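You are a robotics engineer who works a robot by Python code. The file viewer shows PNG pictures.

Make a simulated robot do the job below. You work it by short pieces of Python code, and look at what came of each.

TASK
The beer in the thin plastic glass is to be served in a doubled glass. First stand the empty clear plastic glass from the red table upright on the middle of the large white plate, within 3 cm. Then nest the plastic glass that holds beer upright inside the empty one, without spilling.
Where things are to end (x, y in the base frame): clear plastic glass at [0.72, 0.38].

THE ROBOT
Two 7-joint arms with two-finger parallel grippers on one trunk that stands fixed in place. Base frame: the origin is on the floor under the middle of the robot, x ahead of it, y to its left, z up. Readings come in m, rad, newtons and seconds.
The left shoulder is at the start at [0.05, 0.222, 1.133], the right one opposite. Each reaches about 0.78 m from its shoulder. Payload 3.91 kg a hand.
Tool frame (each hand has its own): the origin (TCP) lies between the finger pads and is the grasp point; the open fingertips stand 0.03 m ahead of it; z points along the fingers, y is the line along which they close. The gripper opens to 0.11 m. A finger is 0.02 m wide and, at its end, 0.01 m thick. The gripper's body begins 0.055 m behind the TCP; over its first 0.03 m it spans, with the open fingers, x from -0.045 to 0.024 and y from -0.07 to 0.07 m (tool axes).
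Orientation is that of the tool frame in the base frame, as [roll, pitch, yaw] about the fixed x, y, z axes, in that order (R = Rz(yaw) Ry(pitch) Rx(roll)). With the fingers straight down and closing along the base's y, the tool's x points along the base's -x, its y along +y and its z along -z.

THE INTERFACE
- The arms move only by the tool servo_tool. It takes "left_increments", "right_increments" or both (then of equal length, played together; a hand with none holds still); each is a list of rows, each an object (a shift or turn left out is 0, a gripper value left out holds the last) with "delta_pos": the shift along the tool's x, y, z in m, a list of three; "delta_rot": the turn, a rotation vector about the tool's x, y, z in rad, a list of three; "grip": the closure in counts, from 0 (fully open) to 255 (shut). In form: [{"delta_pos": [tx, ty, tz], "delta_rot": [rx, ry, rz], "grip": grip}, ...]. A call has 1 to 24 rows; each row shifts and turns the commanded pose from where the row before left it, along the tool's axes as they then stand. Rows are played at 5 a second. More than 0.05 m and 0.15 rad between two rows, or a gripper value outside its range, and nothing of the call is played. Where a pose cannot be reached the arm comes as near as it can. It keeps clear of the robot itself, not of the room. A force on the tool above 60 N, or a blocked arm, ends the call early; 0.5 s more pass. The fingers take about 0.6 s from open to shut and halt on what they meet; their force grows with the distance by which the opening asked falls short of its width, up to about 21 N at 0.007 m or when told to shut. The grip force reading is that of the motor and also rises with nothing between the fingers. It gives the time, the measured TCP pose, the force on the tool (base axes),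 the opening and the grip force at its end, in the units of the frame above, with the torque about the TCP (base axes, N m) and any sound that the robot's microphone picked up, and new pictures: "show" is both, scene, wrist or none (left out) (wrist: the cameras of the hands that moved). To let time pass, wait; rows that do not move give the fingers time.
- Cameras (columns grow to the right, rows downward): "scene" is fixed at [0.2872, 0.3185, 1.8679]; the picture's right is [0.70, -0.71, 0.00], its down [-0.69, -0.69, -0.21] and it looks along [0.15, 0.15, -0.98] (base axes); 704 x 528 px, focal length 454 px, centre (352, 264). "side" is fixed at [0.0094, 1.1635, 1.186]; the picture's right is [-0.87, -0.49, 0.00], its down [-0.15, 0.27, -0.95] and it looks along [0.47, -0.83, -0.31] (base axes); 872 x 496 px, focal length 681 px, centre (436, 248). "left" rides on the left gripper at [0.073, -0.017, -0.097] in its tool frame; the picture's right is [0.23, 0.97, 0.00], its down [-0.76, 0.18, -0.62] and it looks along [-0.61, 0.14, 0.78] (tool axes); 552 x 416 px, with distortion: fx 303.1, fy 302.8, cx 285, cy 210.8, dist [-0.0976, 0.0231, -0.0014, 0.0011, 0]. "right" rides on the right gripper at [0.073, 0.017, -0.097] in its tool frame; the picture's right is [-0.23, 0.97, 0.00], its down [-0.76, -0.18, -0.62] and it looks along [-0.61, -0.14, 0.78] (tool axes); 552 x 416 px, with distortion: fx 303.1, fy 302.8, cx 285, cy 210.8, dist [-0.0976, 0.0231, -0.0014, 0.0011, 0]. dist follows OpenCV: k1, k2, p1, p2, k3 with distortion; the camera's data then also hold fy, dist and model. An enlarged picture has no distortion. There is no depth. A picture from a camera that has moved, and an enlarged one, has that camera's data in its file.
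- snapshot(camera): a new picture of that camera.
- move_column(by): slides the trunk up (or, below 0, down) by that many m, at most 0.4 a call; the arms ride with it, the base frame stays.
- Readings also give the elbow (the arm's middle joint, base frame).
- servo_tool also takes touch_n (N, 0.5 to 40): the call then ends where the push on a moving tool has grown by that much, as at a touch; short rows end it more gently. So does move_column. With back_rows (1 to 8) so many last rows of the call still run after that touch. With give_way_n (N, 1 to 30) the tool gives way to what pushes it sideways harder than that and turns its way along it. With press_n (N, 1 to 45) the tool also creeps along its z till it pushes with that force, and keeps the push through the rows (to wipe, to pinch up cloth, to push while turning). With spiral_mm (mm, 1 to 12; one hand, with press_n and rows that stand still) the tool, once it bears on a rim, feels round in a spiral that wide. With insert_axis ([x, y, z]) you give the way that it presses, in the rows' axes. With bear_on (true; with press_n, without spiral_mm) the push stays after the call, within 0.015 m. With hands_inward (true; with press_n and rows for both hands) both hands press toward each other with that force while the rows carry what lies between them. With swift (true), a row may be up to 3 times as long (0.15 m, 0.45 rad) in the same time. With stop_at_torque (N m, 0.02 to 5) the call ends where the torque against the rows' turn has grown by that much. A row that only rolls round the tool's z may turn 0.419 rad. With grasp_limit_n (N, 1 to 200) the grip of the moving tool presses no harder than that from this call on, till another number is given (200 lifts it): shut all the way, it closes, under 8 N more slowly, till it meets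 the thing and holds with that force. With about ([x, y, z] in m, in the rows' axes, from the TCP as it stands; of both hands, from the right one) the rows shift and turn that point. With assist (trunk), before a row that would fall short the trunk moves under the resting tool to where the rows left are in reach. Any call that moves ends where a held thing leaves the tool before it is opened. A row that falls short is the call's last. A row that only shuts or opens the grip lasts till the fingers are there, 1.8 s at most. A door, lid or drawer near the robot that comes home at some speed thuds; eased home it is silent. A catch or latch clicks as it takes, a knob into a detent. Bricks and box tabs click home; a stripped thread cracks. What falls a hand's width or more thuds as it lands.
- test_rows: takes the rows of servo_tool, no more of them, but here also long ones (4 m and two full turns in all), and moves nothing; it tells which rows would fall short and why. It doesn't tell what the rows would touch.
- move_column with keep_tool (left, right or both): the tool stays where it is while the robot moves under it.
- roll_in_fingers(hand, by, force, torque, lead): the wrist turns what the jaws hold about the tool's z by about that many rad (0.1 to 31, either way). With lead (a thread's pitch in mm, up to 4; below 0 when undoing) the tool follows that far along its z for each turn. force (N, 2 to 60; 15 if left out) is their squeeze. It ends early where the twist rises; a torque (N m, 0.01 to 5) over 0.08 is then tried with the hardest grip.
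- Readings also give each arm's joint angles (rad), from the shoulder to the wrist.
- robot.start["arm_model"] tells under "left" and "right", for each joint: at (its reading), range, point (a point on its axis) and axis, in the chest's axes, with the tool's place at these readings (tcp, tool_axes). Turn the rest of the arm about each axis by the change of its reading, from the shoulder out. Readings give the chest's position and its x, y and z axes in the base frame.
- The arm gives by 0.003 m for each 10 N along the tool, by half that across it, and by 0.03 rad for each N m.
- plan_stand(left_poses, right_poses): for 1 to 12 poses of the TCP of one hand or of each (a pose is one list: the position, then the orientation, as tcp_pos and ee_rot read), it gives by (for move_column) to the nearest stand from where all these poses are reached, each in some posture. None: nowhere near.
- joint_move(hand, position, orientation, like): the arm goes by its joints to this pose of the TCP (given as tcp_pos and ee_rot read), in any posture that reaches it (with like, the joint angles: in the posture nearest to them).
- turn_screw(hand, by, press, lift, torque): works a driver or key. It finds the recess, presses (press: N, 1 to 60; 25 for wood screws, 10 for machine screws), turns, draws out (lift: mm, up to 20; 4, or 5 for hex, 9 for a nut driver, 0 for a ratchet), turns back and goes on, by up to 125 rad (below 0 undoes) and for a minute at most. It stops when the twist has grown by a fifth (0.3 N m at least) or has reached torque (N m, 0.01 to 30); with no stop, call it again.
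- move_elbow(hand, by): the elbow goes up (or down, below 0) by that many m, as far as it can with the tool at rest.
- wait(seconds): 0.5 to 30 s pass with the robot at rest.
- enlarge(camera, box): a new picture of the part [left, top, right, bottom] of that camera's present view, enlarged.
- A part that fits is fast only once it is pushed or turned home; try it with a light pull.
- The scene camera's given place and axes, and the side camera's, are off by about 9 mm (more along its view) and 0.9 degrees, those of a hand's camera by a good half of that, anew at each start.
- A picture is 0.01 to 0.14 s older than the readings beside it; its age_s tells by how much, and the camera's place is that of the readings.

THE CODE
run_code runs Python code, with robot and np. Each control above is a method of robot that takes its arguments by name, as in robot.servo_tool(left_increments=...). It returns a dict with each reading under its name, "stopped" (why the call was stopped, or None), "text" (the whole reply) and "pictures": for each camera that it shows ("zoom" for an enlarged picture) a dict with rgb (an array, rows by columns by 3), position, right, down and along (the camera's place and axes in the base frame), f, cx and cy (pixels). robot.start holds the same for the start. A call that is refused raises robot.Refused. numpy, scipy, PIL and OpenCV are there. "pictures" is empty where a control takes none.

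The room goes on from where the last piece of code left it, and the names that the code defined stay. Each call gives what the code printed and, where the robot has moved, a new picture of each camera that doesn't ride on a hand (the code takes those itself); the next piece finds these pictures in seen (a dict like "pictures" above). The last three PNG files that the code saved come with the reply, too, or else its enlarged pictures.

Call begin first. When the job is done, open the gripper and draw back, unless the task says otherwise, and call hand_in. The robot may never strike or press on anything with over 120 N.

Request:
begin()

```text
The code runs in /workdir/runs/start0.
time_s: 0.0
left_tcp_pos: [0.2916, 0.3255, 1.077]
left_ee_rot: [3.141, 0.003, -3.14]
left_wrist_force: [1.1, 0.1, 0.5]
left_torque: [-0.03, -0.04, 0.02]
left_width: 0.1101
left_grasp_force: 0.1
left_joint angles: [0.075, 1.944, 0.272, 2.225, 2.075, -1.604, 0.703]
left_elbow: [0.0619, 0.4983, 1.2473]
right_tcp_pos: [0.4384, 0.0053, 1.0989]
right_ee_rot: [3.14, 0.005, 3.142]
right_wrist_force: [-1.0, -0.4, 0.3]
right_torque: [-0.01, 0.0, 0.02]
right_width: 0.1098
right_grasp_force: 0.0
right_joint angles: [1.834, 0.176, -1.403, 1.395, -1.349, 1.819, -1.874]
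right_elbow: [0.3321, -0.2537, 1.2114]
trunk travel left (down, up): [-0.375, 0.107]
chest position: [0.0002, -0.0007, 1.1323]
chest axes: [[1.0, 0.0004, 0.0], [-0.0004, 1.0, 0.0], [0.0, 0.0, 1.0]]
at 0 s; pictures: scene, side
```

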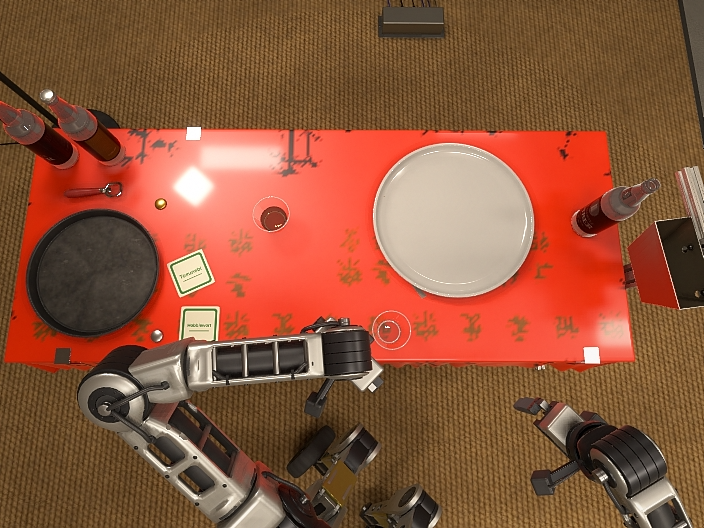

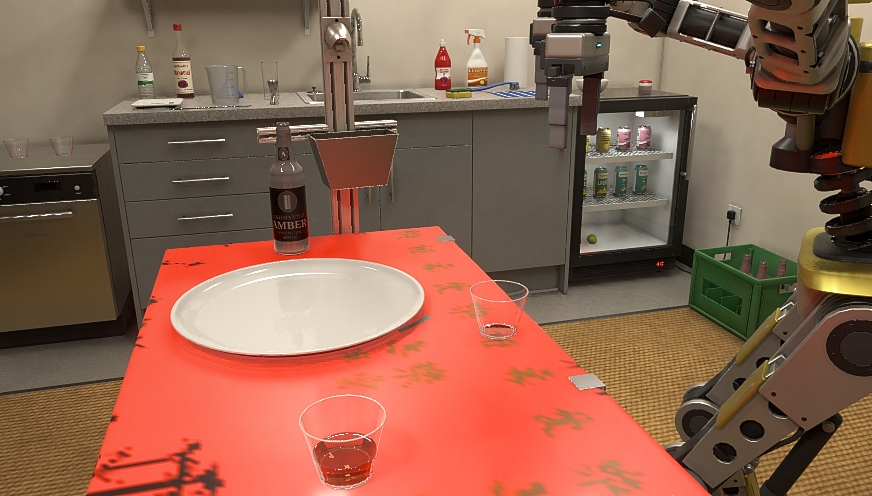

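```python
print(robot.start.keys())
for k,v in robot.start.items():
    if k not in ('pictures',): print(k, v)
for c,p in robot.start['pictures'].items():
    print(c,{k:v for k,v in p.items() if k!='rgb'})
from PIL import Image
z1=robot.enlarge(camera='scene',box=[350,290,440,365])
z2=robot.enlarge(camera='scene',box=[230,180,320,255])
z3=robot.enlarge(camera='side',box=[440,260,560,360])
print({k:v for k,v in z1['pictures']['zoom'].items() if k!='rgb'}, z1['pictures']['zoom']['rgb'].shape)
```

```text
dict_keys(['stopped', 'text', 'time_s', 'left_tcp_pos', 'left_ee_rot', 'left_wrist_force', 'left_torque', 'left_width', 'left_grasp_force', 'left_joint angles', 'left_elbow', 'right_tcp_pos', 'right_ee_rot', 'right_wrist_force', 'right_torque', 'right_width', 'right_grasp_force', 'right_joint angles', 'right_elbow', 'trunk travel left (down, up)', 'chest position', 'chest axes', 'pictures', 'arm_model'])
stopped None
text time_s: 0.0
left_tcp_pos: [0.2916, 0.3255, 1.077]
left_ee_rot: [3.141, 0.003, -3.14]
left_wrist_force: [1.1, 0.1, 0.5]
left_torque: [-0.03, -0.04, 0.02]
left_width: 0.1101
left_grasp_force: 0.1
left_joint angles: [0.075, 1.944, 0.272, 2.225, 2.075, -1.604, 0.703]
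left_elbow: [0.0619, 0.4983, 1.2473]
right_tcp_pos: [0.4384, 0.0053, 1.0989]
right_ee_rot: [3.14, 0.005, 3.142]
right_wrist_force: [-1.0, -0.4, 0.3]
right_torque: [-0.01, 0.0, 0.02]
right_width: 0.1098
right_grasp_force: 0.0
right_joint angles: [1.834, 0.176, -1.403, 1.395, -1.349, 1.819, -1.874]
right_elbow: [0.3321, -0.2537, 1.2114]
trunk travel left (down, up): [-0.375, 0.107]
chest position: [0.0002, -0.0007, 1.1323]
chest axes: [[1.0, 0.0004, 0.0], [-0.0004, 1.0, 0.0], [0.0, 0.0, 1.0]]
time_s 0.0
left_tcp_pos [0.2916, 0.3255, 1.077]
left_ee_rot [3.141, 0.003, -3.14]
left_wrist_force [1.1, 0.1, 0.5]
left_torque [-0.03, -0.04, 0.02]
left_width 0.1101
left_grasp_force 0.1
left_joint angles [0.075, 1.944, 0.272, 2.225, 2.075, -1.604, 0.703]
left_elbow [0.0619, 0.4983, 1.2473]
right_tcp_pos [0.4384, 0.0053, 1.0989]
right_ee_rot [3.14, 0.005, 3.142]
right_wrist_force [-1.0, -0.4, 0.3]
right_torque [-0.01, 0.0, 0.02]
right_width 0.1098
right_grasp_force 0.0
right_joint angles [1.834, 0.176, -1.403, 1.395, -1.349, 1.819, -1.874]
right_elbow [0.3321, -0.2537, 1.2114]
trunk travel left (down, up) [-0.375, 0.107]
chest position [0.0002, -0.0007, 1.1323]
chest axes [[1.0, 0.0004, 0.0], [-0.0004, 1.0, 0.0], [0.0, 0.0, 1.0]]
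arm_model {'left': {'at': [0.0754, 1.94395, 0.2721, 2.22564, 2.07607, -1.60413, 0.70284], 'range': [[-1.15192, 2.96706], [-0.40143, 2.56563], [-2.56563, 2.56563], [0.03491, 2.51327], [-2.86234, 2.86234], [-2.00713, 2.00713], [-3.00197, 3.00197]], 'point': [[0.05, 0.1578, 0.0], [0.05, 0.2222, 0.0], [0.0476, 0.3054, 0.0325], [0.0607, 0.4974, 0.1146], [0.1421, 0.4516, 0.1275], [0.2916, 0.3253, 0.1341], [0.2917, 0.3253, 0.0791]], 'axis': [[0.0, -1.0, 0.0], [0.9972, 0.0, 0.0752], [0.0274, -0.9312, -0.3635], [0.3355, 0.3511, -0.8742], [-0.7636, 0.6448, -0.034], [-0.6452, -0.764, -0.0008], [-0.001, -0.0002, 1.0]], 'slides': [False, False, False, False, False, False, False], 'tcp': [0.2918, 0.3253, -0.0559], 'tool_axes': [[-1.0, -0.0016, -0.001], [-0.0016, 1.0, 0.0002], [0.001, 0.0002, -1.0]]}, 'right': {'at': [1.83347, 0.17663, -1.40359, 1.39417, -1.34844, 1.81811, -1.87379], 'range': [[-1.15192, 2.96706], [-0.40143, 2.56563], [-2.56563, 2.56563], [0.03491, 2.51327], [-2.86234, 2.86234], [-2.00713, 2.00713], [-3.00197, 3.00197]], 'point': [[0.05, -0.1578, 0.0], [0.05, -0.2222, 0.0], [0.1349, -0.2379, 0.0228], [0.3354, -0.2551, 0.0802], [0.3803, -0.1768, 0.1073], [0.437, 0.0043, 0.1558], [0.4371, 0.0044, 0.1008]], 'axis': [[0.0, -1.0, 0.0], [0.2597, 0.0, -0.9657], [0.9507, -0.1758, 0.2557], [-0.2843, -0.1638, 0.9446], [0.2892, 0.9248, 0.2474], [-0.9543, 0.299, -0.0019], [0.0027, 0.002, -1.0]], 'slides': [False, False, False, False, False, False, False], 'tcp': [0.4375, 0.0047, -0.0342], 'tool_axes': [[-1.0, 0.0006, -0.0027], [0.0006, 1.0, 0.002], [0.0027, 0.002, -1.0]]}}
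scene {'position': array([0.2872, 0.3185, 1.8679]), 'right': array([ 0.7041, -0.7101,  0.    ]), 'down': array([-0.6943, -0.6884, -0.2099]), 'along': array([ 0.1491,  0.1478, -0.9777]), 'f': 454.2, 'cx': 352.0, 'cy': 264.0, 'age_s': 0.107}
right {'position': array([0.3647, 0.0209, 1.195 ]), 'right': array([0.2292, 0.9734, 0.003 ]), 'down': array([ 0.7597, -0.1808,  0.6247]), 'along': array([ 0.6086, -0.1409, -0.7809]), 'f': 303.1, 'cx': 285.0, 'cy': 210.8, 'fy': 302.8, 'dist': array([-0.0976,  0.0231, -0.0014,  0.0011,  0.    ]), 'model': 'radial', 'age_s': 0.05}
left {'position': array([0.2191, 0.3074, 1.1738]), 'right': array([-2.295e-01,  9.733e-01, -3.000e-04]), 'down': array([0.7609, 0.1796, 0.6235]), 'along': array([ 0.6069,  0.1429, -0.7818]), 'f': 303.1, 'cx': 285.0, 'cy': 210.8, 'fy': 302.8, 'dist': array([-0.0976,  0.0231, -0.0014,  0.0011,  0.    ]), 'model': 'radial', 'age_s': 0.033}
side {'position': array([0.0094, 1.1635, 1.186 ]), 'right': array([-0.8713, -0.4908,  0.    ]), 'down': array([-0.1534,  0.2723, -0.9499]), 'along': array([ 0.4662, -0.8277, -0.3125]), 'f': 681.4, 'cx': 436.0, 'cy': 248.0, 'age_s': 0.098}
{'position': array([0.2872, 0.3185, 1.8679]), 'right': array([ 0.7041, -0.7101,  0.    ]), 'down': array([-0.6943, -0.6884, -0.2099]), 'along': array([ 0.1491,  0.1478, -0.9777]), 'f': 3197.9, 'cx': 49.3, 'cy': -183.0, 'age_s': 0.107} (528, 704, 3)
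at 0 s; pictures: 002_zoom.png, 003_zoom.png, 004_zoom.png
```

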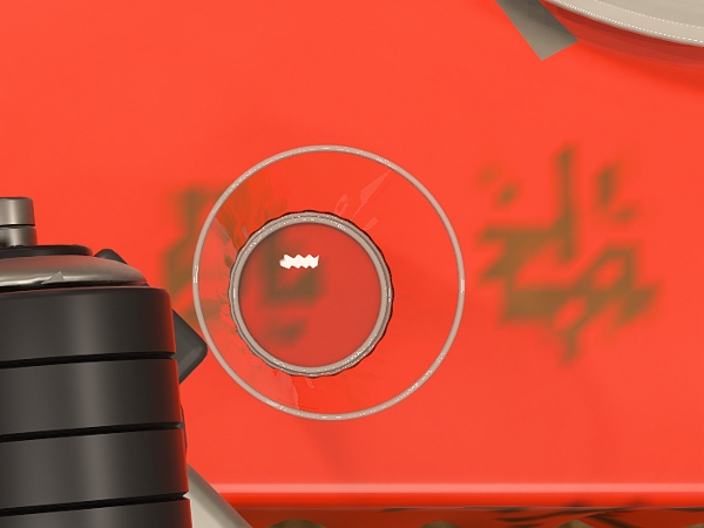

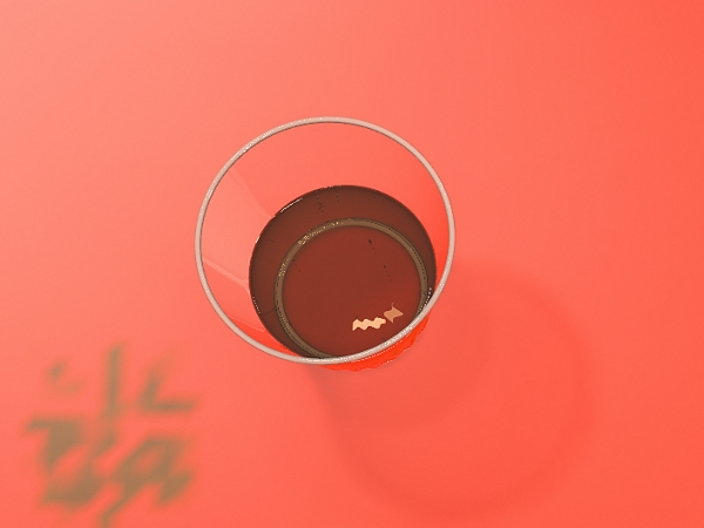

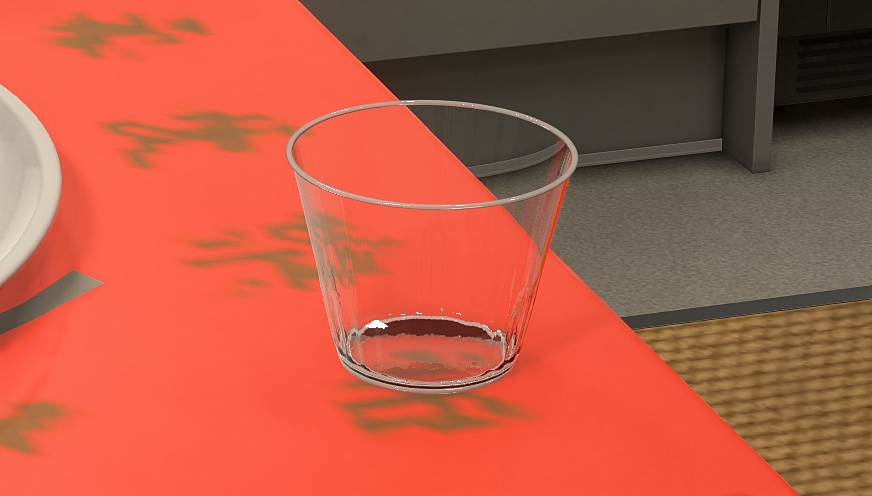

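```python
import cv2
from scipy.spatial.transform import Rotation as Rot
from scipy.optimize import least_squares
def ray(p,u,v):
    if 'dist' in p and p['dist'] is not None:
        K=np.array([[p['f'],0,p['cx']],[0,p.get('fy',p['f']),p['cy']],[0,0,1]])
        xy=cv2.undistortPoints(np.array([[[u,v]]],float),K,np.array(p['dist'],float))[0,0]
    else:
        xy=[(u-p['cx'])/p['f'],(v-p['cy'])/p['f']]
    d=np.array(p['right'])*xy[0]+np.array(p['down'])*xy[1]+np.array(p['along'])
    return np.array(p['position']),d/np.linalg.norm(d)
def atz(p,u,v,z):
    o,d=ray(p,u,v); return o+d*(z-o[2])/d[2]
def proj(p,X):
    X=np.atleast_2d(X)-np.array(p['position'])
    c=np.stack([X@p['right'],X@p['down'],X@p['along']],1)
    x=c[:,0]/c[:,2];y=c[:,1]/c[:,2]
    if 'dist' in p and p['dist'] is not None:
        k1,k2,p1,p2,k3=p['dist'];r2=x*x+y*y
        s=1+k1*r2+k2*r2**2+k3*r2**3
        x,y=x*s+2*p1*x*y+p2*(r2+2*x*x),y*s+p1*(r2+2*y*y)+2*p2*x*y
    return np.stack([x*p['f']+p['cx'],y*p.get('fy',p['f'])+p['cy']],1)
def tri(rays):
    A=np.zeros((3,3));b=np.zeros(3)
    for o,d in rays:
        M=np.eye(3)-np.outer(d,d);A+=M;b+=M@o
    X=np.linalg.solve(A,b)
    return X,[np.linalg.norm(np.cross(X-o,d)) for o,d in rays]
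P=lambda r,k='zoom':r['pictures'][k]
z4=robot.enlarge(camera='side',box=[270,385,420,495])
z5=robot.enlarge(camera='side',box=[160,230,460,380])
z6=robot.enlarge(camera='scene',box=[340,130,570,310])
print('empty rim',tri([ray(P(z1),329,283),ray(P(z3),432,154)]))
print('empty base',tri([ray(P(z1),311,294),ray(P(z3),427,358)]))
for n in ('left','right'):
    Image.fromarray(robot.start['pictures'][n]['rgb']).save(n+'.png')
Image.fromarray(P(z4)['rgb']).save('z4.png')
```

```text
empty rim (array([0.39561943, 0.30064723, 0.81007553]), [np.float64(0.006909132457799654), np.float64(0.006909132457799714)])
empty base (array([0.39528934, 0.30139025, 0.74354202]), [np.float64(0.0073187427487098255), np.float64(0.007318742748709694)])
at 0 s; pictures: left.png, right.png, z4.png
```

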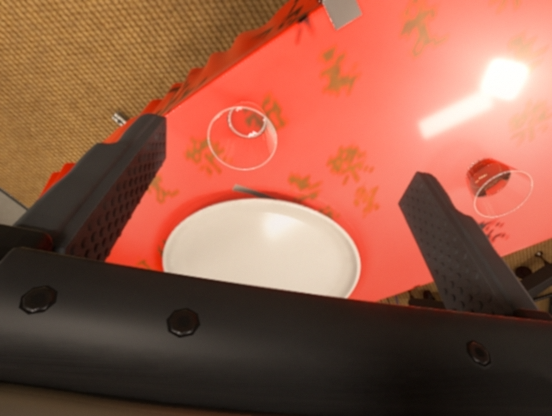

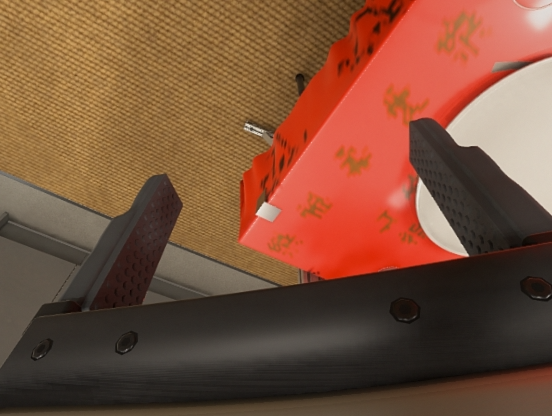

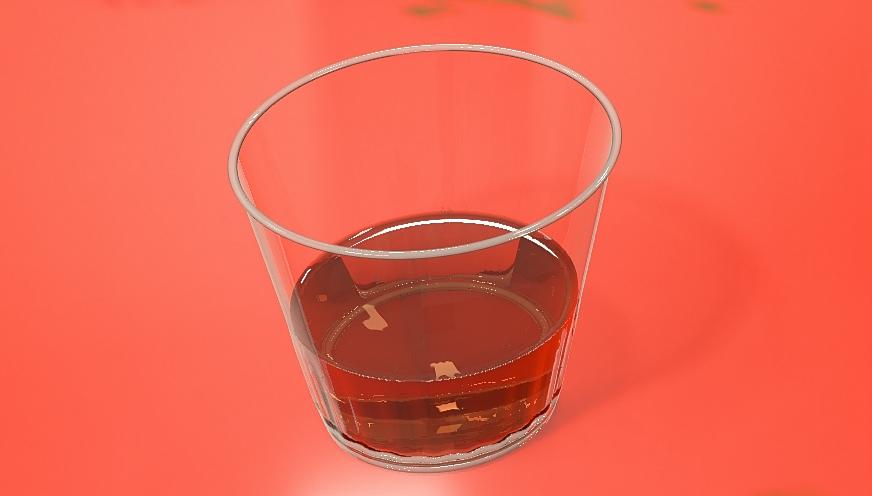

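```python
print('beer rim',tri([ray(P(z2),325,240),ray(P(z4),425,150)]))
def fitcirc(views,x0):
    def res(x):
        out=[]
        for p,pts in views:
            for u,v in pts:
                X=atz(p,u,v,x[2]); out.append(np.hypot(X[0]-x[0],X[1]-x[1])-x[3])
        return out
    s=least_squares(res,x0); return s.x.round(4),np.abs(s.fun).max().round(4)
print('beer',fitcirc([(P(z2),[(197,245),(330,119),(453,233),(318,362)]),(P(z4),[(232,168),(450,46),(618,135),(400,255)])],[0.3,0.7,0.81,0.045]))
print('empty',fitcirc([(P(z1),[(195,283),(328,148),(462,285),(330,417)]),(P(z3),[(290,150),(425,102),(575,158),(440,207)])],[0.4,0.3,0.81,0.045]))
Image.fromarray(P(z5)['rgb']).save('z5.png');Image.fromarray(P(z6)['rgb']).save('z6.png')
```

```text
beer rim (array([0.38891111, 0.69856644, 0.81568345]), [np.float64(0.00984940933981641), np.float64(0.009849409339816314)])
beer (array([0.3895, 0.6992, 0.8162, 0.0436]), np.float64(0.0116))
empty (array([0.3958, 0.3011, 0.81  , 0.0433]), np.float64(0.0081))
at 0 s; pictures: z5.png, z6.png
```

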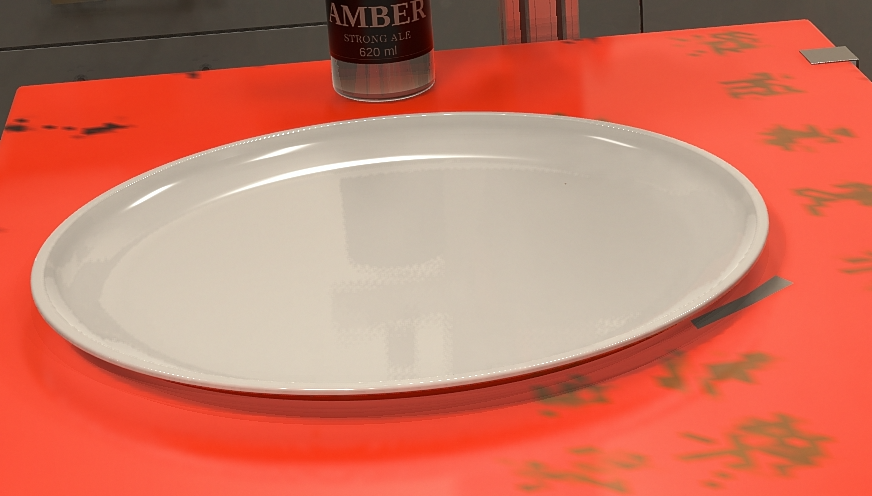

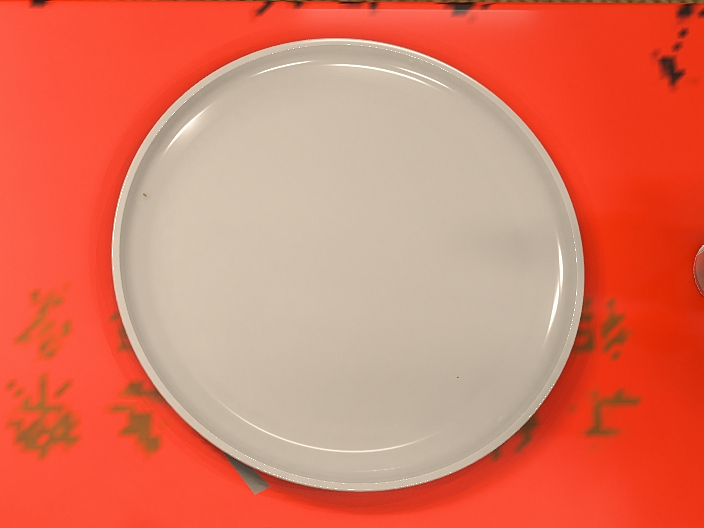

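```python
print('plate',fitcirc([(P(z6),[(112,255),(335,39),(584,275),(360,491),(170,105),(520,110),(170,400),(525,425)]),(P(z5),[(31,283),(460,112),(768,215),(320,392)])],[0.72,0.38,0.77,0.2]))
for z in (0.75,0.77,0.78):
    pts=np.array([atz(P(z6),u,v,z) for u,v in [(112,255),(335,39),(584,275),(360,491),(170,105),(520,110),(170,400),(525,425)]])
    s=least_squares(lambda x:np.hypot(pts[:,0]-x[0],pts[:,1]-x[1])-x[2],[0.7,0.4,0.2]);print(z,s.x,s.fun.round(3))
sc=robot.start['pictures']['scene']
for n,(u,v) in dict(c1=(5,362),c2=(635,362),c3=(607,131),c4=(40,129),bot=(585,222),tray=(94,272),b1=(62,157),b2=(112,155)).items(): print(n,atz(sc,u,v,0.745).round(3))
```

```text
plate (array([0.7192, 0.383 , 0.7628, 0.2035]), np.float64(0.0187))
0.75 [0.73073404 0.38838899 0.20772176] [ 0.    -0.002 -0.002  0.001  0.002  0.002 -0.002  0.001]
0.77 [0.72279891 0.38713863 0.20400548] [ 0.    -0.002 -0.002  0.001  0.001  0.002 -0.002  0.001]
0.78 [0.71883135 0.38651345 0.20214734] [ 0.    -0.002 -0.002  0.001  0.001  0.002 -0.002  0.001]
c1 [-0.304  0.913  0.745]
c2 [ 0.768 -0.168  0.745]
c3 [1.204 0.258 0.745]
c4 [0.13  1.349 0.745]
bot [0.96  0.139 0.745]
tray [-0.014  0.935  0.745]
b1 [0.122 1.242 0.745]
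b2 [0.219 1.152 0.745]
at 0 s; pictures: none, as the robot has not moved
```

```python
AM=robot.start['arm_model']
def fk(q,hand='left',chest=np.array([0.0002,-0.0007,1.1323])):
    m=AM[hand];R=np.eye(3);t=np.zeros(3);pts=[]
    for i in range(7):
        p=np.array(m['point'][i]);a=np.array(m['axis'][i]);a=a/np.linalg.norm(a)
        pts.append(R@p+t+chest)
        Ri=Rot.from_rotvec(a*(q[i]-m['at'][i])).as_matrix()
        t=R@(p-Ri@p)+t;R=R@Ri
    return R@np.array(m['tcp'])+t+chest,R@np.array(m['tool_axes']).T,np.array(pts)
def Rt(theta,yaw):
    th=np.radians(theta);R=np.array([[np.cos(th),0,np.sin(th)],[0,-1,0],[np.sin(th),0,-np.cos(th)]]).T
    return Rot.from_euler('z',yaw,degrees=True).as_matrix()@R
eul=lambda R:Rot.from_matrix(R).as_euler('xyz').tolist()
def ik(p,R,q0,hand='left',w=0.01):
    rg=np.array(AM[hand]['range']);q0=np.array(q0)
    def res(q):
        pp,RR,_=fk(q,hand)
        return np.r_[(pp-p)*10,Rot.from_matrix(RR@R.T).as_rotvec(),w*(q-q0)]
    s=least_squares(res,np.clip(q0,rg[:,0]+.06,rg[:,1]-.06),bounds=(rg[:,0]+.05,rg[:,1]-.05))
    return s.x,np.linalg.norm(s.fun[:6])
rng=np.random.default_rng(0)
rg=np.array(AM['left']['range'])
for name,p,yaw in [('empty',[0.396,0.301,0.81],0),('empty',[0.396,0.301,0.81],-30),('plate',[0.72,0.38,0.83],10),('beer',[0.389,0.699,0.81],45)]:
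    R=Rt(57,yaw);tp=np.array(p)-0.018*R[:,2]
    print(name,yaw,robot.plan_stand(left_poses=[list(tp)+eul(R)])['text'])
    for k in range(8):
        q,e=ik(tp,R,rng.uniform(rg[:,0],rg[:,1])*0.7,w=0.003)
        if e<0.01: print('   ',q.round(2),fk(q)[2][3].round(2))
```

```text
empty 0 by: 0.0
    [-0.24 -0.35  0.55  2.28 -2.69  1.1  -0.73] [0.   0.13 0.85]
    [-0.51  0.72 -0.02  2.28  0.03 -0.75 -2.45] [-0.04  0.42  0.93]
    [-0.43  0.09  0.27  2.28  0.37 -0.9   2.95] [-0.05  0.25  0.86]
    [-0.45  0.19  0.23  2.28 -2.81  0.86 -0.06] [-0.06  0.28  0.86]
    [-0.31 -0.21  0.44  2.28 -2.7   1.03 -0.56] [-0.02  0.17  0.85]
    [ 0.05  1.35 -0.88  2.28 -0.35 -0.87 -1.49] [0.07 0.51 1.05]
    [ 0.79  1.39 -1.68  2.28 -0.4  -0.93 -1.3 ] [0.1  0.51 1.08]
empty -30 by: 0.0
    [ 0.26  1.54 -1.07  2.08 -0.99 -0.18 -0.98] [0.07 0.52 1.11]
    [ 0.22 -0.35  1.03  2.08  0.65 -1.82  1.77] [0.12 0.14 0.86]
    [ 0.24  1.54 -1.05  2.08 -0.99 -0.18 -0.98] [0.07 0.52 1.11]
    [ 0.73  1.54 -1.55  2.08 -1.02 -0.19 -0.93] [0.07 0.52 1.11]
    [-0.63  1.36 -0.06  2.08 -2.71  0.1   0.62] [0.03 0.51 1.07]
    [ 0.22 -0.35  1.03  2.08  0.65 -1.82  1.77] [0.12 0.14 0.86]
    [ 1.33 -0.32  2.16  2.08  2.73  1.96 -2.5 ] [0.33 0.14 1.05]
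plate 10 by: -0.2
    [ 0.97 -0.12  1.    0.87 -0.22 -0.65  2.4 ] [0.3  0.2  0.97]
    [ 0.89  0.54 -0.73  0.87  0.42 -0.56 -2.6 ] [0.26 0.36 0.98]
    [ 1.09 -0.18  1.3   0.87  2.81  0.61 -0.96] [0.32 0.19 1.  ]
    [ 0.78  0.37 -0.24  0.87  0.27 -0.63 -2.95] [0.26 0.32 0.95]
    [ 1.28 -0.19  1.74  0.87 -0.46 -0.54  1.86] [0.33 0.19 1.04]
beer 45 by: 0.0
    [ 0.71  0.16  1.48  1.45  0.06 -0.97  2.18] [0.24 0.29 0.91]
    [ 1.72  0.61  2.48  1.45  2.81  0.79 -2.38] [0.29 0.4  1.15]
    [-0.2   0.7   0.59  1.45 -2.79  0.71  0.41] [0.02 0.42 0.91]
    [-0.03  0.52  0.75  1.45 -2.81  0.79  0.08] [0.06 0.38 0.88]
    [-1.1   1.54  0.36  1.45 -0.03 -0.51 -1.07] [0.06 0.52 1.11]
    [-0.36  0.9   0.43  1.45 -2.81  0.63  0.76] [0.   0.46 0.96]
    [ 0.2   1.58 -0.98  1.45 -0.05 -0.51 -1.  ] [0.06 0.52 1.12]
    [-0.58  1.21  0.24  1.45  0.2  -0.54 -1.78] [0.01 0.5  1.04]
at 0 s; pictures: scene, side
```

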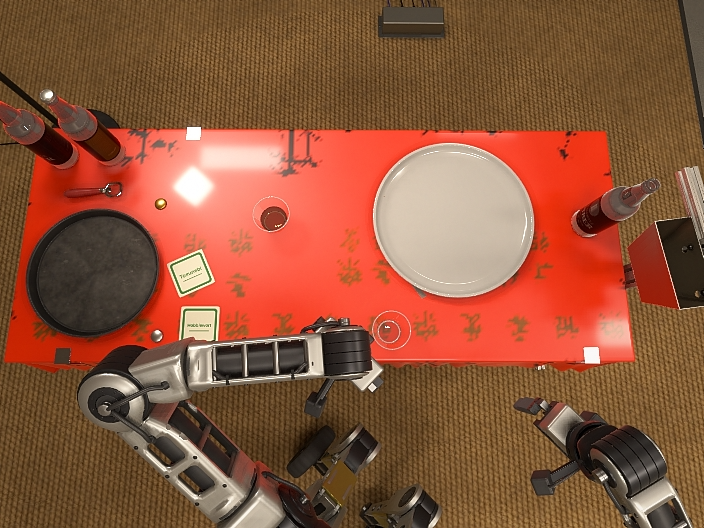

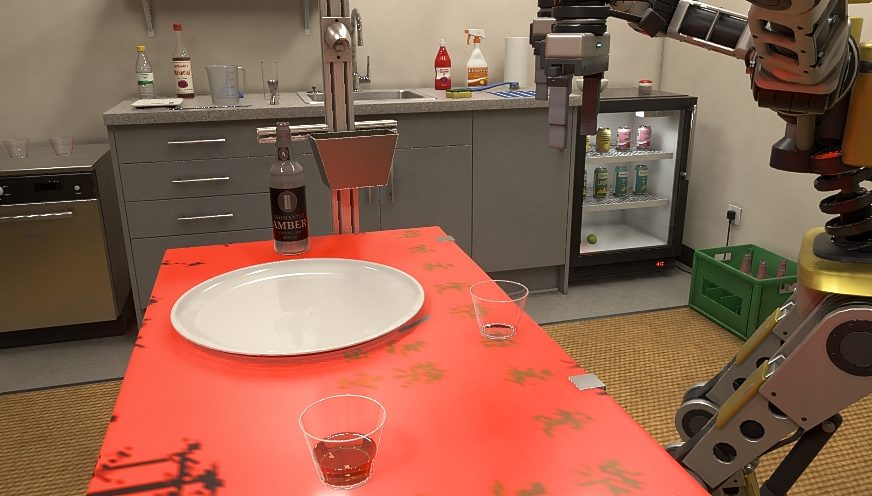

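```python
for th in (55,60,65,70):
  for z in (0.82,0.90):
    R=Rt(th,13);tp=np.array([0.72,0.38,z])-0.018*R[:,2]
    print(th,z,robot.plan_stand(left_poses=[list(tp)+eul(R)])['text'])
q0=np.array(robot.start['left_joint angles'])
R=Rt(60,-5);tp=np.array([0.39,0.32,0.98])
q1,e=ik(tp,R,[0.4,1.4,-1.1,2.2,-0.4,-0.9,-1.4]);print(q1.round(2),e)
for s in np.linspace(0,1,9):
    p,RR,pts=fk(q0+(q1-q0)*s);print(p.round(3),pts[3].round(2),pts[5].round(2))
```

```text
55 0.82 by: -0.2
55 0.9 by: -0.1
60 0.82 by: -0.2
60 0.9 by: -0.1
65 0.82 by: -0.2
65 0.9 by: -0.1
70 0.82 by: -0.2
70 0.9 by: -0.1
[ 0.5   1.86 -0.9   2.46  0.21 -0.5  -1.61] 0.10064540286938922
[0.292 0.325 1.076] [0.06 0.5  1.25] [0.29 0.32 1.27]
[0.323 0.349 1.054] [0.06 0.5  1.24] [0.29 0.33 1.24]
[0.349 0.371 1.037] [0.05 0.5  1.24] [0.29 0.34 1.21]
[0.371 0.386 1.025] [0.05 0.5  1.23] [0.29 0.35 1.19]
[0.389 0.392 1.016] [0.04 0.5  1.22] [0.28 0.35 1.16]
[0.401 0.389 1.008] [0.04 0.51 1.22] [0.27 0.35 1.14]
[0.407 0.376 1.   ] [0.03 0.51 1.21] [0.26 0.35 1.12]
[0.405 0.353 0.99 ] [0.03 0.51 1.21] [0.25 0.35 1.1 ]
[0.395 0.323 0.979] [0.03 0.51 1.2 ] [0.23 0.35 1.08]
at 0 s; pictures: scene, side
```

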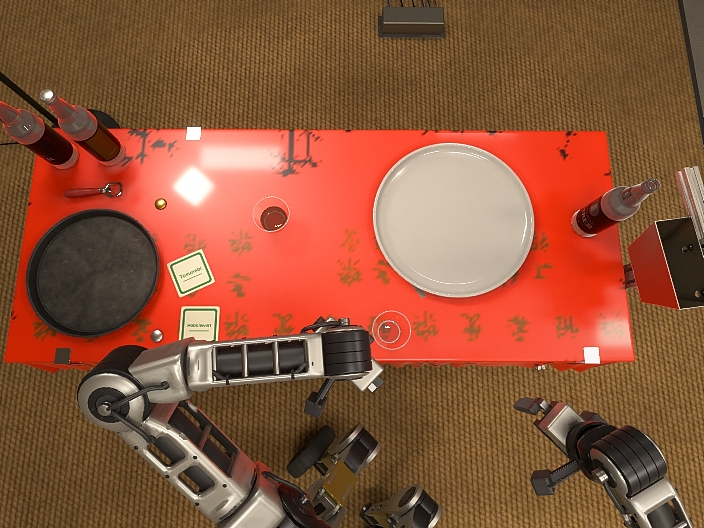

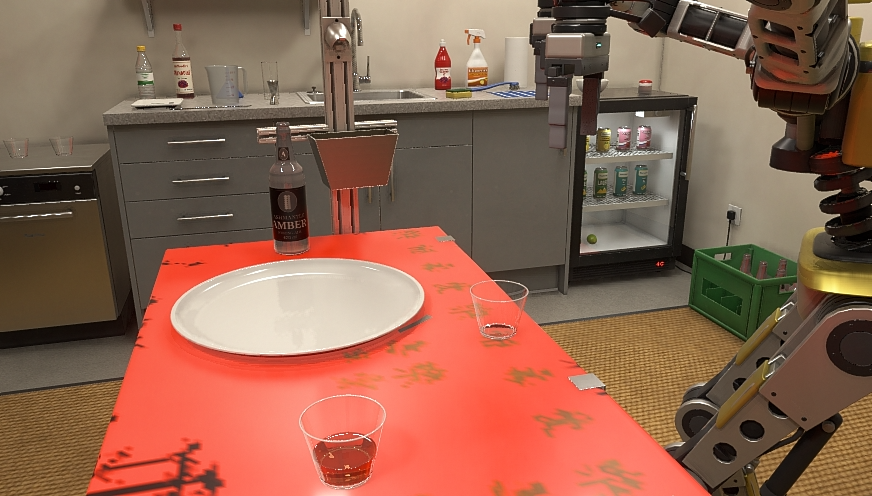

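```python
R=Rt(60,-15);tp=np.array([0.43,0.32,0.97])
q1,e=ik(tp,R,[0.4,1.4,-1.1,2.2,-0.4,-0.9,-1.4]);print(q1.round(2),e)
r=robot.joint_move(hand='left',position=tp.tolist(),orientation=eul(R),like=q1.tolist())
print(r['text'])
last=r
def snap(c,name=None):
    p=robot.snapshot(camera=c)['pictures'][c]
    if name: Image.fromarray(p['rgb']).save(name)
    return p
v1=snap('left','l1.png')
```

```text
[ 0.2   1.77 -0.59  2.32  0.25 -0.4  -1.74] 0.0004780956983733051
time_s: 3.4
left_tcp_pos: [0.4298, 0.3203, 0.9697]
left_ee_rot: [3.14, -1.048, -0.259]
left_wrist_force: [0.1, -0.6, -0.6]
left_torque: [-0.03, 0.0, 0.0]
left_width: 0.1101
left_grasp_force: 0.1
left_joint angles: [0.18, 1.772, -0.578, 2.321, 0.229, -0.405, -1.719]
left_elbow: [0.058, 0.5172, 1.1842]
right_tcp_pos: [0.4384, 0.0053, 1.0987]
right_ee_rot: [3.14, 0.005, 3.142]
right_wrist_force: [0.5, 0.1, 0.5]
right_torque: [0.0, 0.01, -0.02]
right_width: 0.1098
right_grasp_force: 0.1
right_joint angles: [1.831, 0.176, -1.405, 1.396, -1.351, 1.815, -1.873]
right_elbow: [0.3346, -0.2557, 1.2148]
trunk travel left (down, up): [-0.375, 0.107]
chest position: [0.0009, -0.0001, 1.1339]
chest axes: [[1.0, 0.0, -0.0001], [0.0, 1.0, 0.0001], [0.0001, -0.0001, 1.0]]
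at 3 s; pictures: scene, side, l1.png
```

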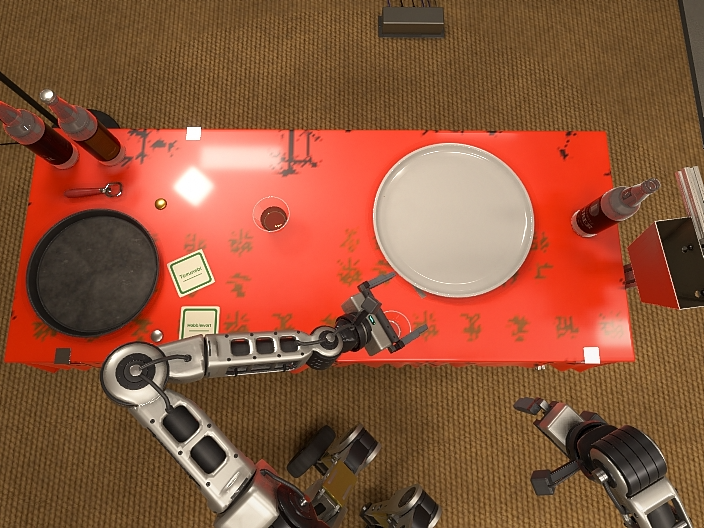

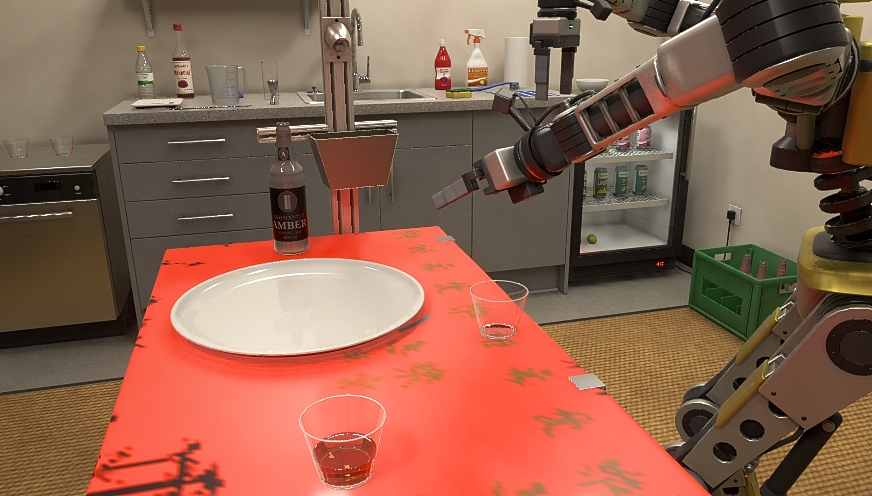

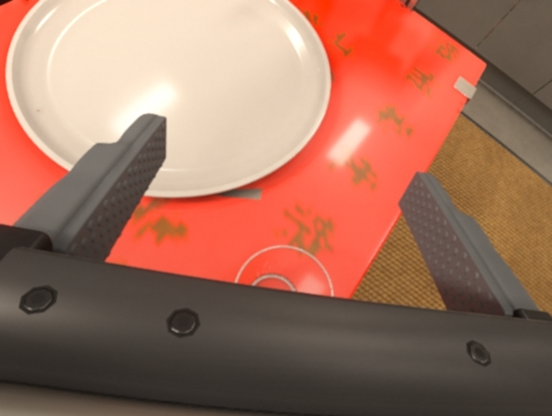

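```python
def pose(r=None,h='left'):
    r=r or last
    return np.array(r[h+'_tcp_pos']),Rot.from_euler('xyz',r[h+'_ee_rot']).as_matrix()
def mkrows(p0,R0,p1,R1,n,smooth=True):
    rv=Rot.from_matrix(R0.T@R1).as_rotvec();rows=[];pp,Rp=p0,R0
    for i in range(1,n+1):
        s=i/n
        if smooth: s=0.5-0.5*np.cos(np.pi*s)
        p=p0+(p1-p0)*s;R=R0@Rot.from_rotvec(rv*s).as_matrix()
        rows.append({'delta_pos':(Rp.T@(p-pp)).tolist(),'delta_rot':Rot.from_matrix(Rp.T@R).as_rotvec().tolist()})
        pp,Rp=p,R
    return rows
p0,R0=pose()
def tcp_for(c,R,d=0.02): return np.array(c)-d*R[:,2]
Re=Rt(60,-15);Rp=Rt(60,10)
rows=mkrows(p0,R0,tcp_for([0.396,0.301,0.81],Re),Re,5,False)+mkrows(tcp_for([0.396,0.301,0.81],Re),Re,tcp_for([0.396,0.301,0.87],Re),Re,2,False)+mkrows(tcp_for([0.396,0.301,0.87],Re),Re,tcp_for([0.72,0.38,0.88],Rp),Rp,10,False)+mkrows(tcp_for([0.72,0.38,0.88],Rp),Rp,tcp_for([0.72,0.38,0.815],Rp),Rp,3,False)
print(robot.test_rows(left_increments=rows)['text'])
def drawpts(p,X,name,col=(0,255,0)):
    im=p['rgb'].copy()
    for u,v in proj(p,X):
        if np.isfinite(u) and abs(u)<5000 and abs(v)<5000: cv2.circle(im,(int(round(u)),int(round(v))),2,col,-1)
    Image.fromarray(im).save(name)
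def fingerpts(p,R,w):
    return np.array([p+R@np.array([x,s*w/2,z]) for s in(-1,1) for x in(-0.01,0.01) for z in (0.03,0.0)])
fs1=P(robot.enlarge(camera='side',box=[420,130,560,230]));fc1=P(robot.enlarge(camera='scene',box=[335,265,445,360]));fl1=P(robot.enlarge(camera='left',box=[0,60,552,330]))
F=fingerpts(p0,R0,0.11)
drawpts(fs1,F,'a.png');drawpts(fc1,F,'b.png');drawpts(fl1,F,'c.png')
```

```text
every row is in reach
at 3 s; pictures: scene, side, a.png, b.png, c.png
```

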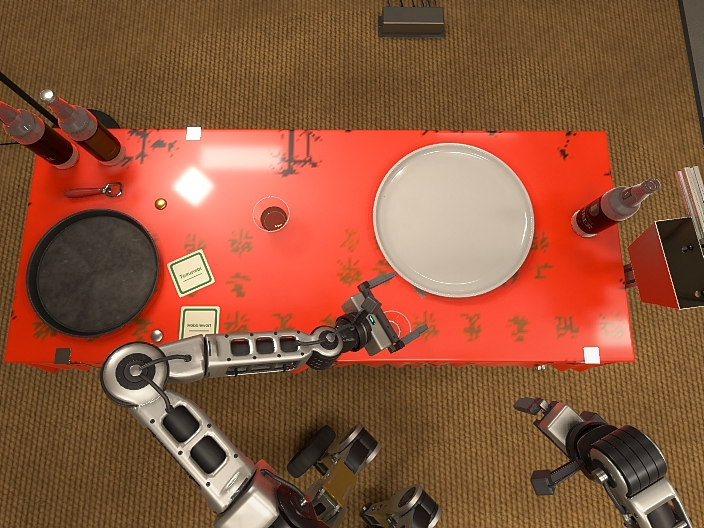

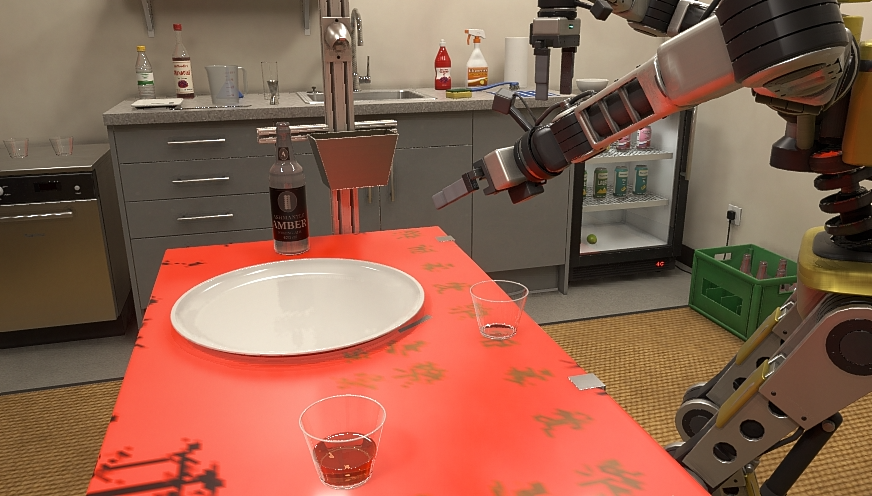

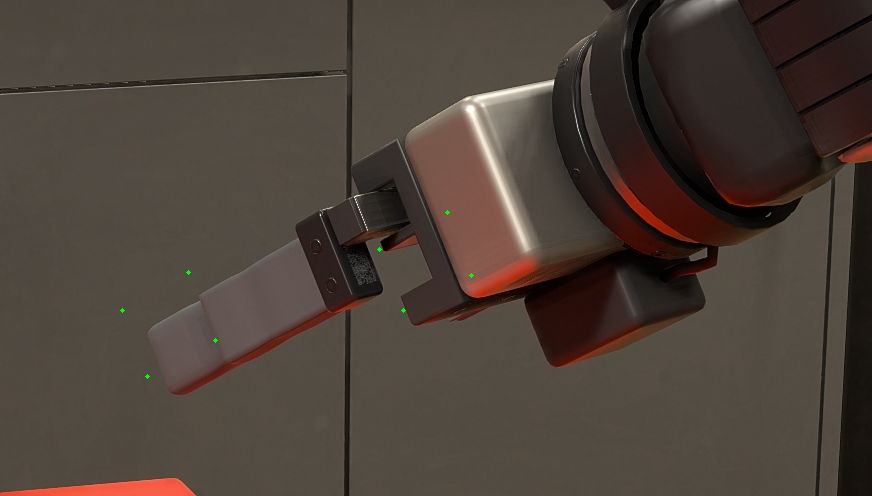

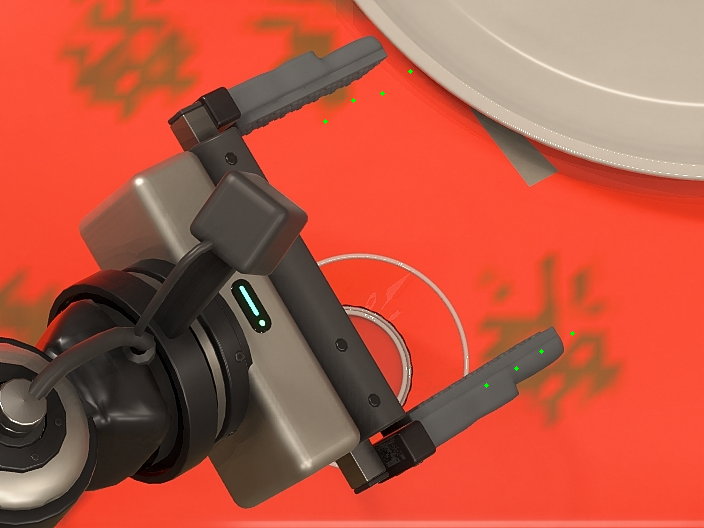

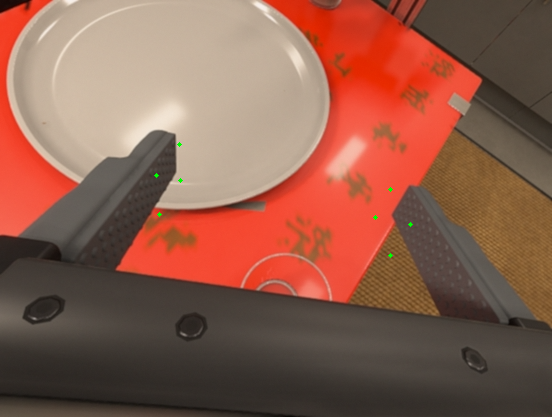

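```python
def goto(p1,R1=None,n=None,vmax=0.12,wmax=0.45,h='left',**kw):
    global last
    p0,R0=pose(h=h)
    if R1 is None:R1=R0
    p1=np.array(p1,float)
    d=np.linalg.norm(p1-p0);a=np.linalg.norm(Rot.from_matrix(R0.T@R1).as_rotvec())
    if n is None: n=int(np.clip(np.ceil(max(d/vmax,a/wmax)*np.pi/2*5),3,24))
    rows=mkrows(p0,R0,p1,R1,n)
    t=robot.test_rows(**{h+'_increments':rows})['text']
    if 'every row is in reach' not in t: raise RuntimeError(t)
    last=robot.servo_tool(**{h+'_increments':rows},**kw)
    p,R=pose(h=h)
    print('err mm',((p-p1)*1000).round(1),'rot',Rot.from_matrix(R@R1.T).as_rotvec().round(3),'stop',last['stopped'],'F',last[h+'_wrist_force'],'w',last[h+'_width'],'g',last[h+'_grasp_force'],'elbow',last[h+'_elbow'])
    return last
def zoom_at(cam,X,half):
    p0=robot.start['pictures'][cam];u,v=proj(p0,X)[0]
    H,W=p0['rgb'].shape[:2];hh=half*H/W
    u=np.clip(u,half,W-half);v=np.clip(v,hh,H-hh)
    return P(robot.enlarge(camera=cam,box=[int(u-half),int(v-hh),int(u+half),int(v+hh)]))
views=[dict(pose=pose(),left=v1,side=fs1,scene=fc1)]
def record():
    global last
    last=robot.wait(seconds=0.5)
    p,R=pose();d=dict(pose=(p,R),left=snap('left'),side=zoom_at('side',p+0.01*R[:,2],80),scene=zoom_at('scene',p+0.01*R[:,2],60));views.append(d);return d
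E=np.array([0.393,0.303,0.81])
for th,yaw,back,up in [(60,-15,0.04,0.07),(60,-55,0.04,0.08),(40,-25,-0.01,0.09),(45,15,0.0,0.07)]:
    R=Rt(th,yaw);f=np.array([np.cos(np.radians(yaw)),np.sin(np.radians(yaw)),0])
    goto(tcp_for(E-back*f+[0,0,up],R),R);record()
im=np.vstack([np.hstack([views[1]['left']['rgb'],views[2]['left']['rgb']]),np.hstack([views[3]['left']['rgb'],views[4]['left']['rgb']])])
Image.fromarray(im).save('m.png')
```

```text
err mm [ 0.3 -1.6  0.1] rot [-0.    -0.001 -0.002] stop None F [0.1, -0.5, -0.3] w 0.1101 g 0.1 elbow [0.0309, 0.5143, 1.1781]
err mm [-1.  -0.4 -0.1] rot [0.001 0.    0.004] stop None F [-0.6, -0.3, 0.1] w 0.1101 g 0.1 elbow [0.0884, 0.5052, 1.2244]
err mm [-1.3  1.4 -0.3] rot [-0.004 -0.001 -0.005] stop None F [-0.3, -0.9, -0.2] w 0.1101 g 0.1 elbow [0.0895, 0.507, 1.2157]
err mm [ 1.2 -0.  -0.2] rot [ 0.002 -0.    -0.005] stop None F [0.3, 0.6, 0.0] w 0.1101 g 0.0 elbow [0.0711, 0.4894, 1.0035]
at 15 s; pictures: scene, side, m.png
```

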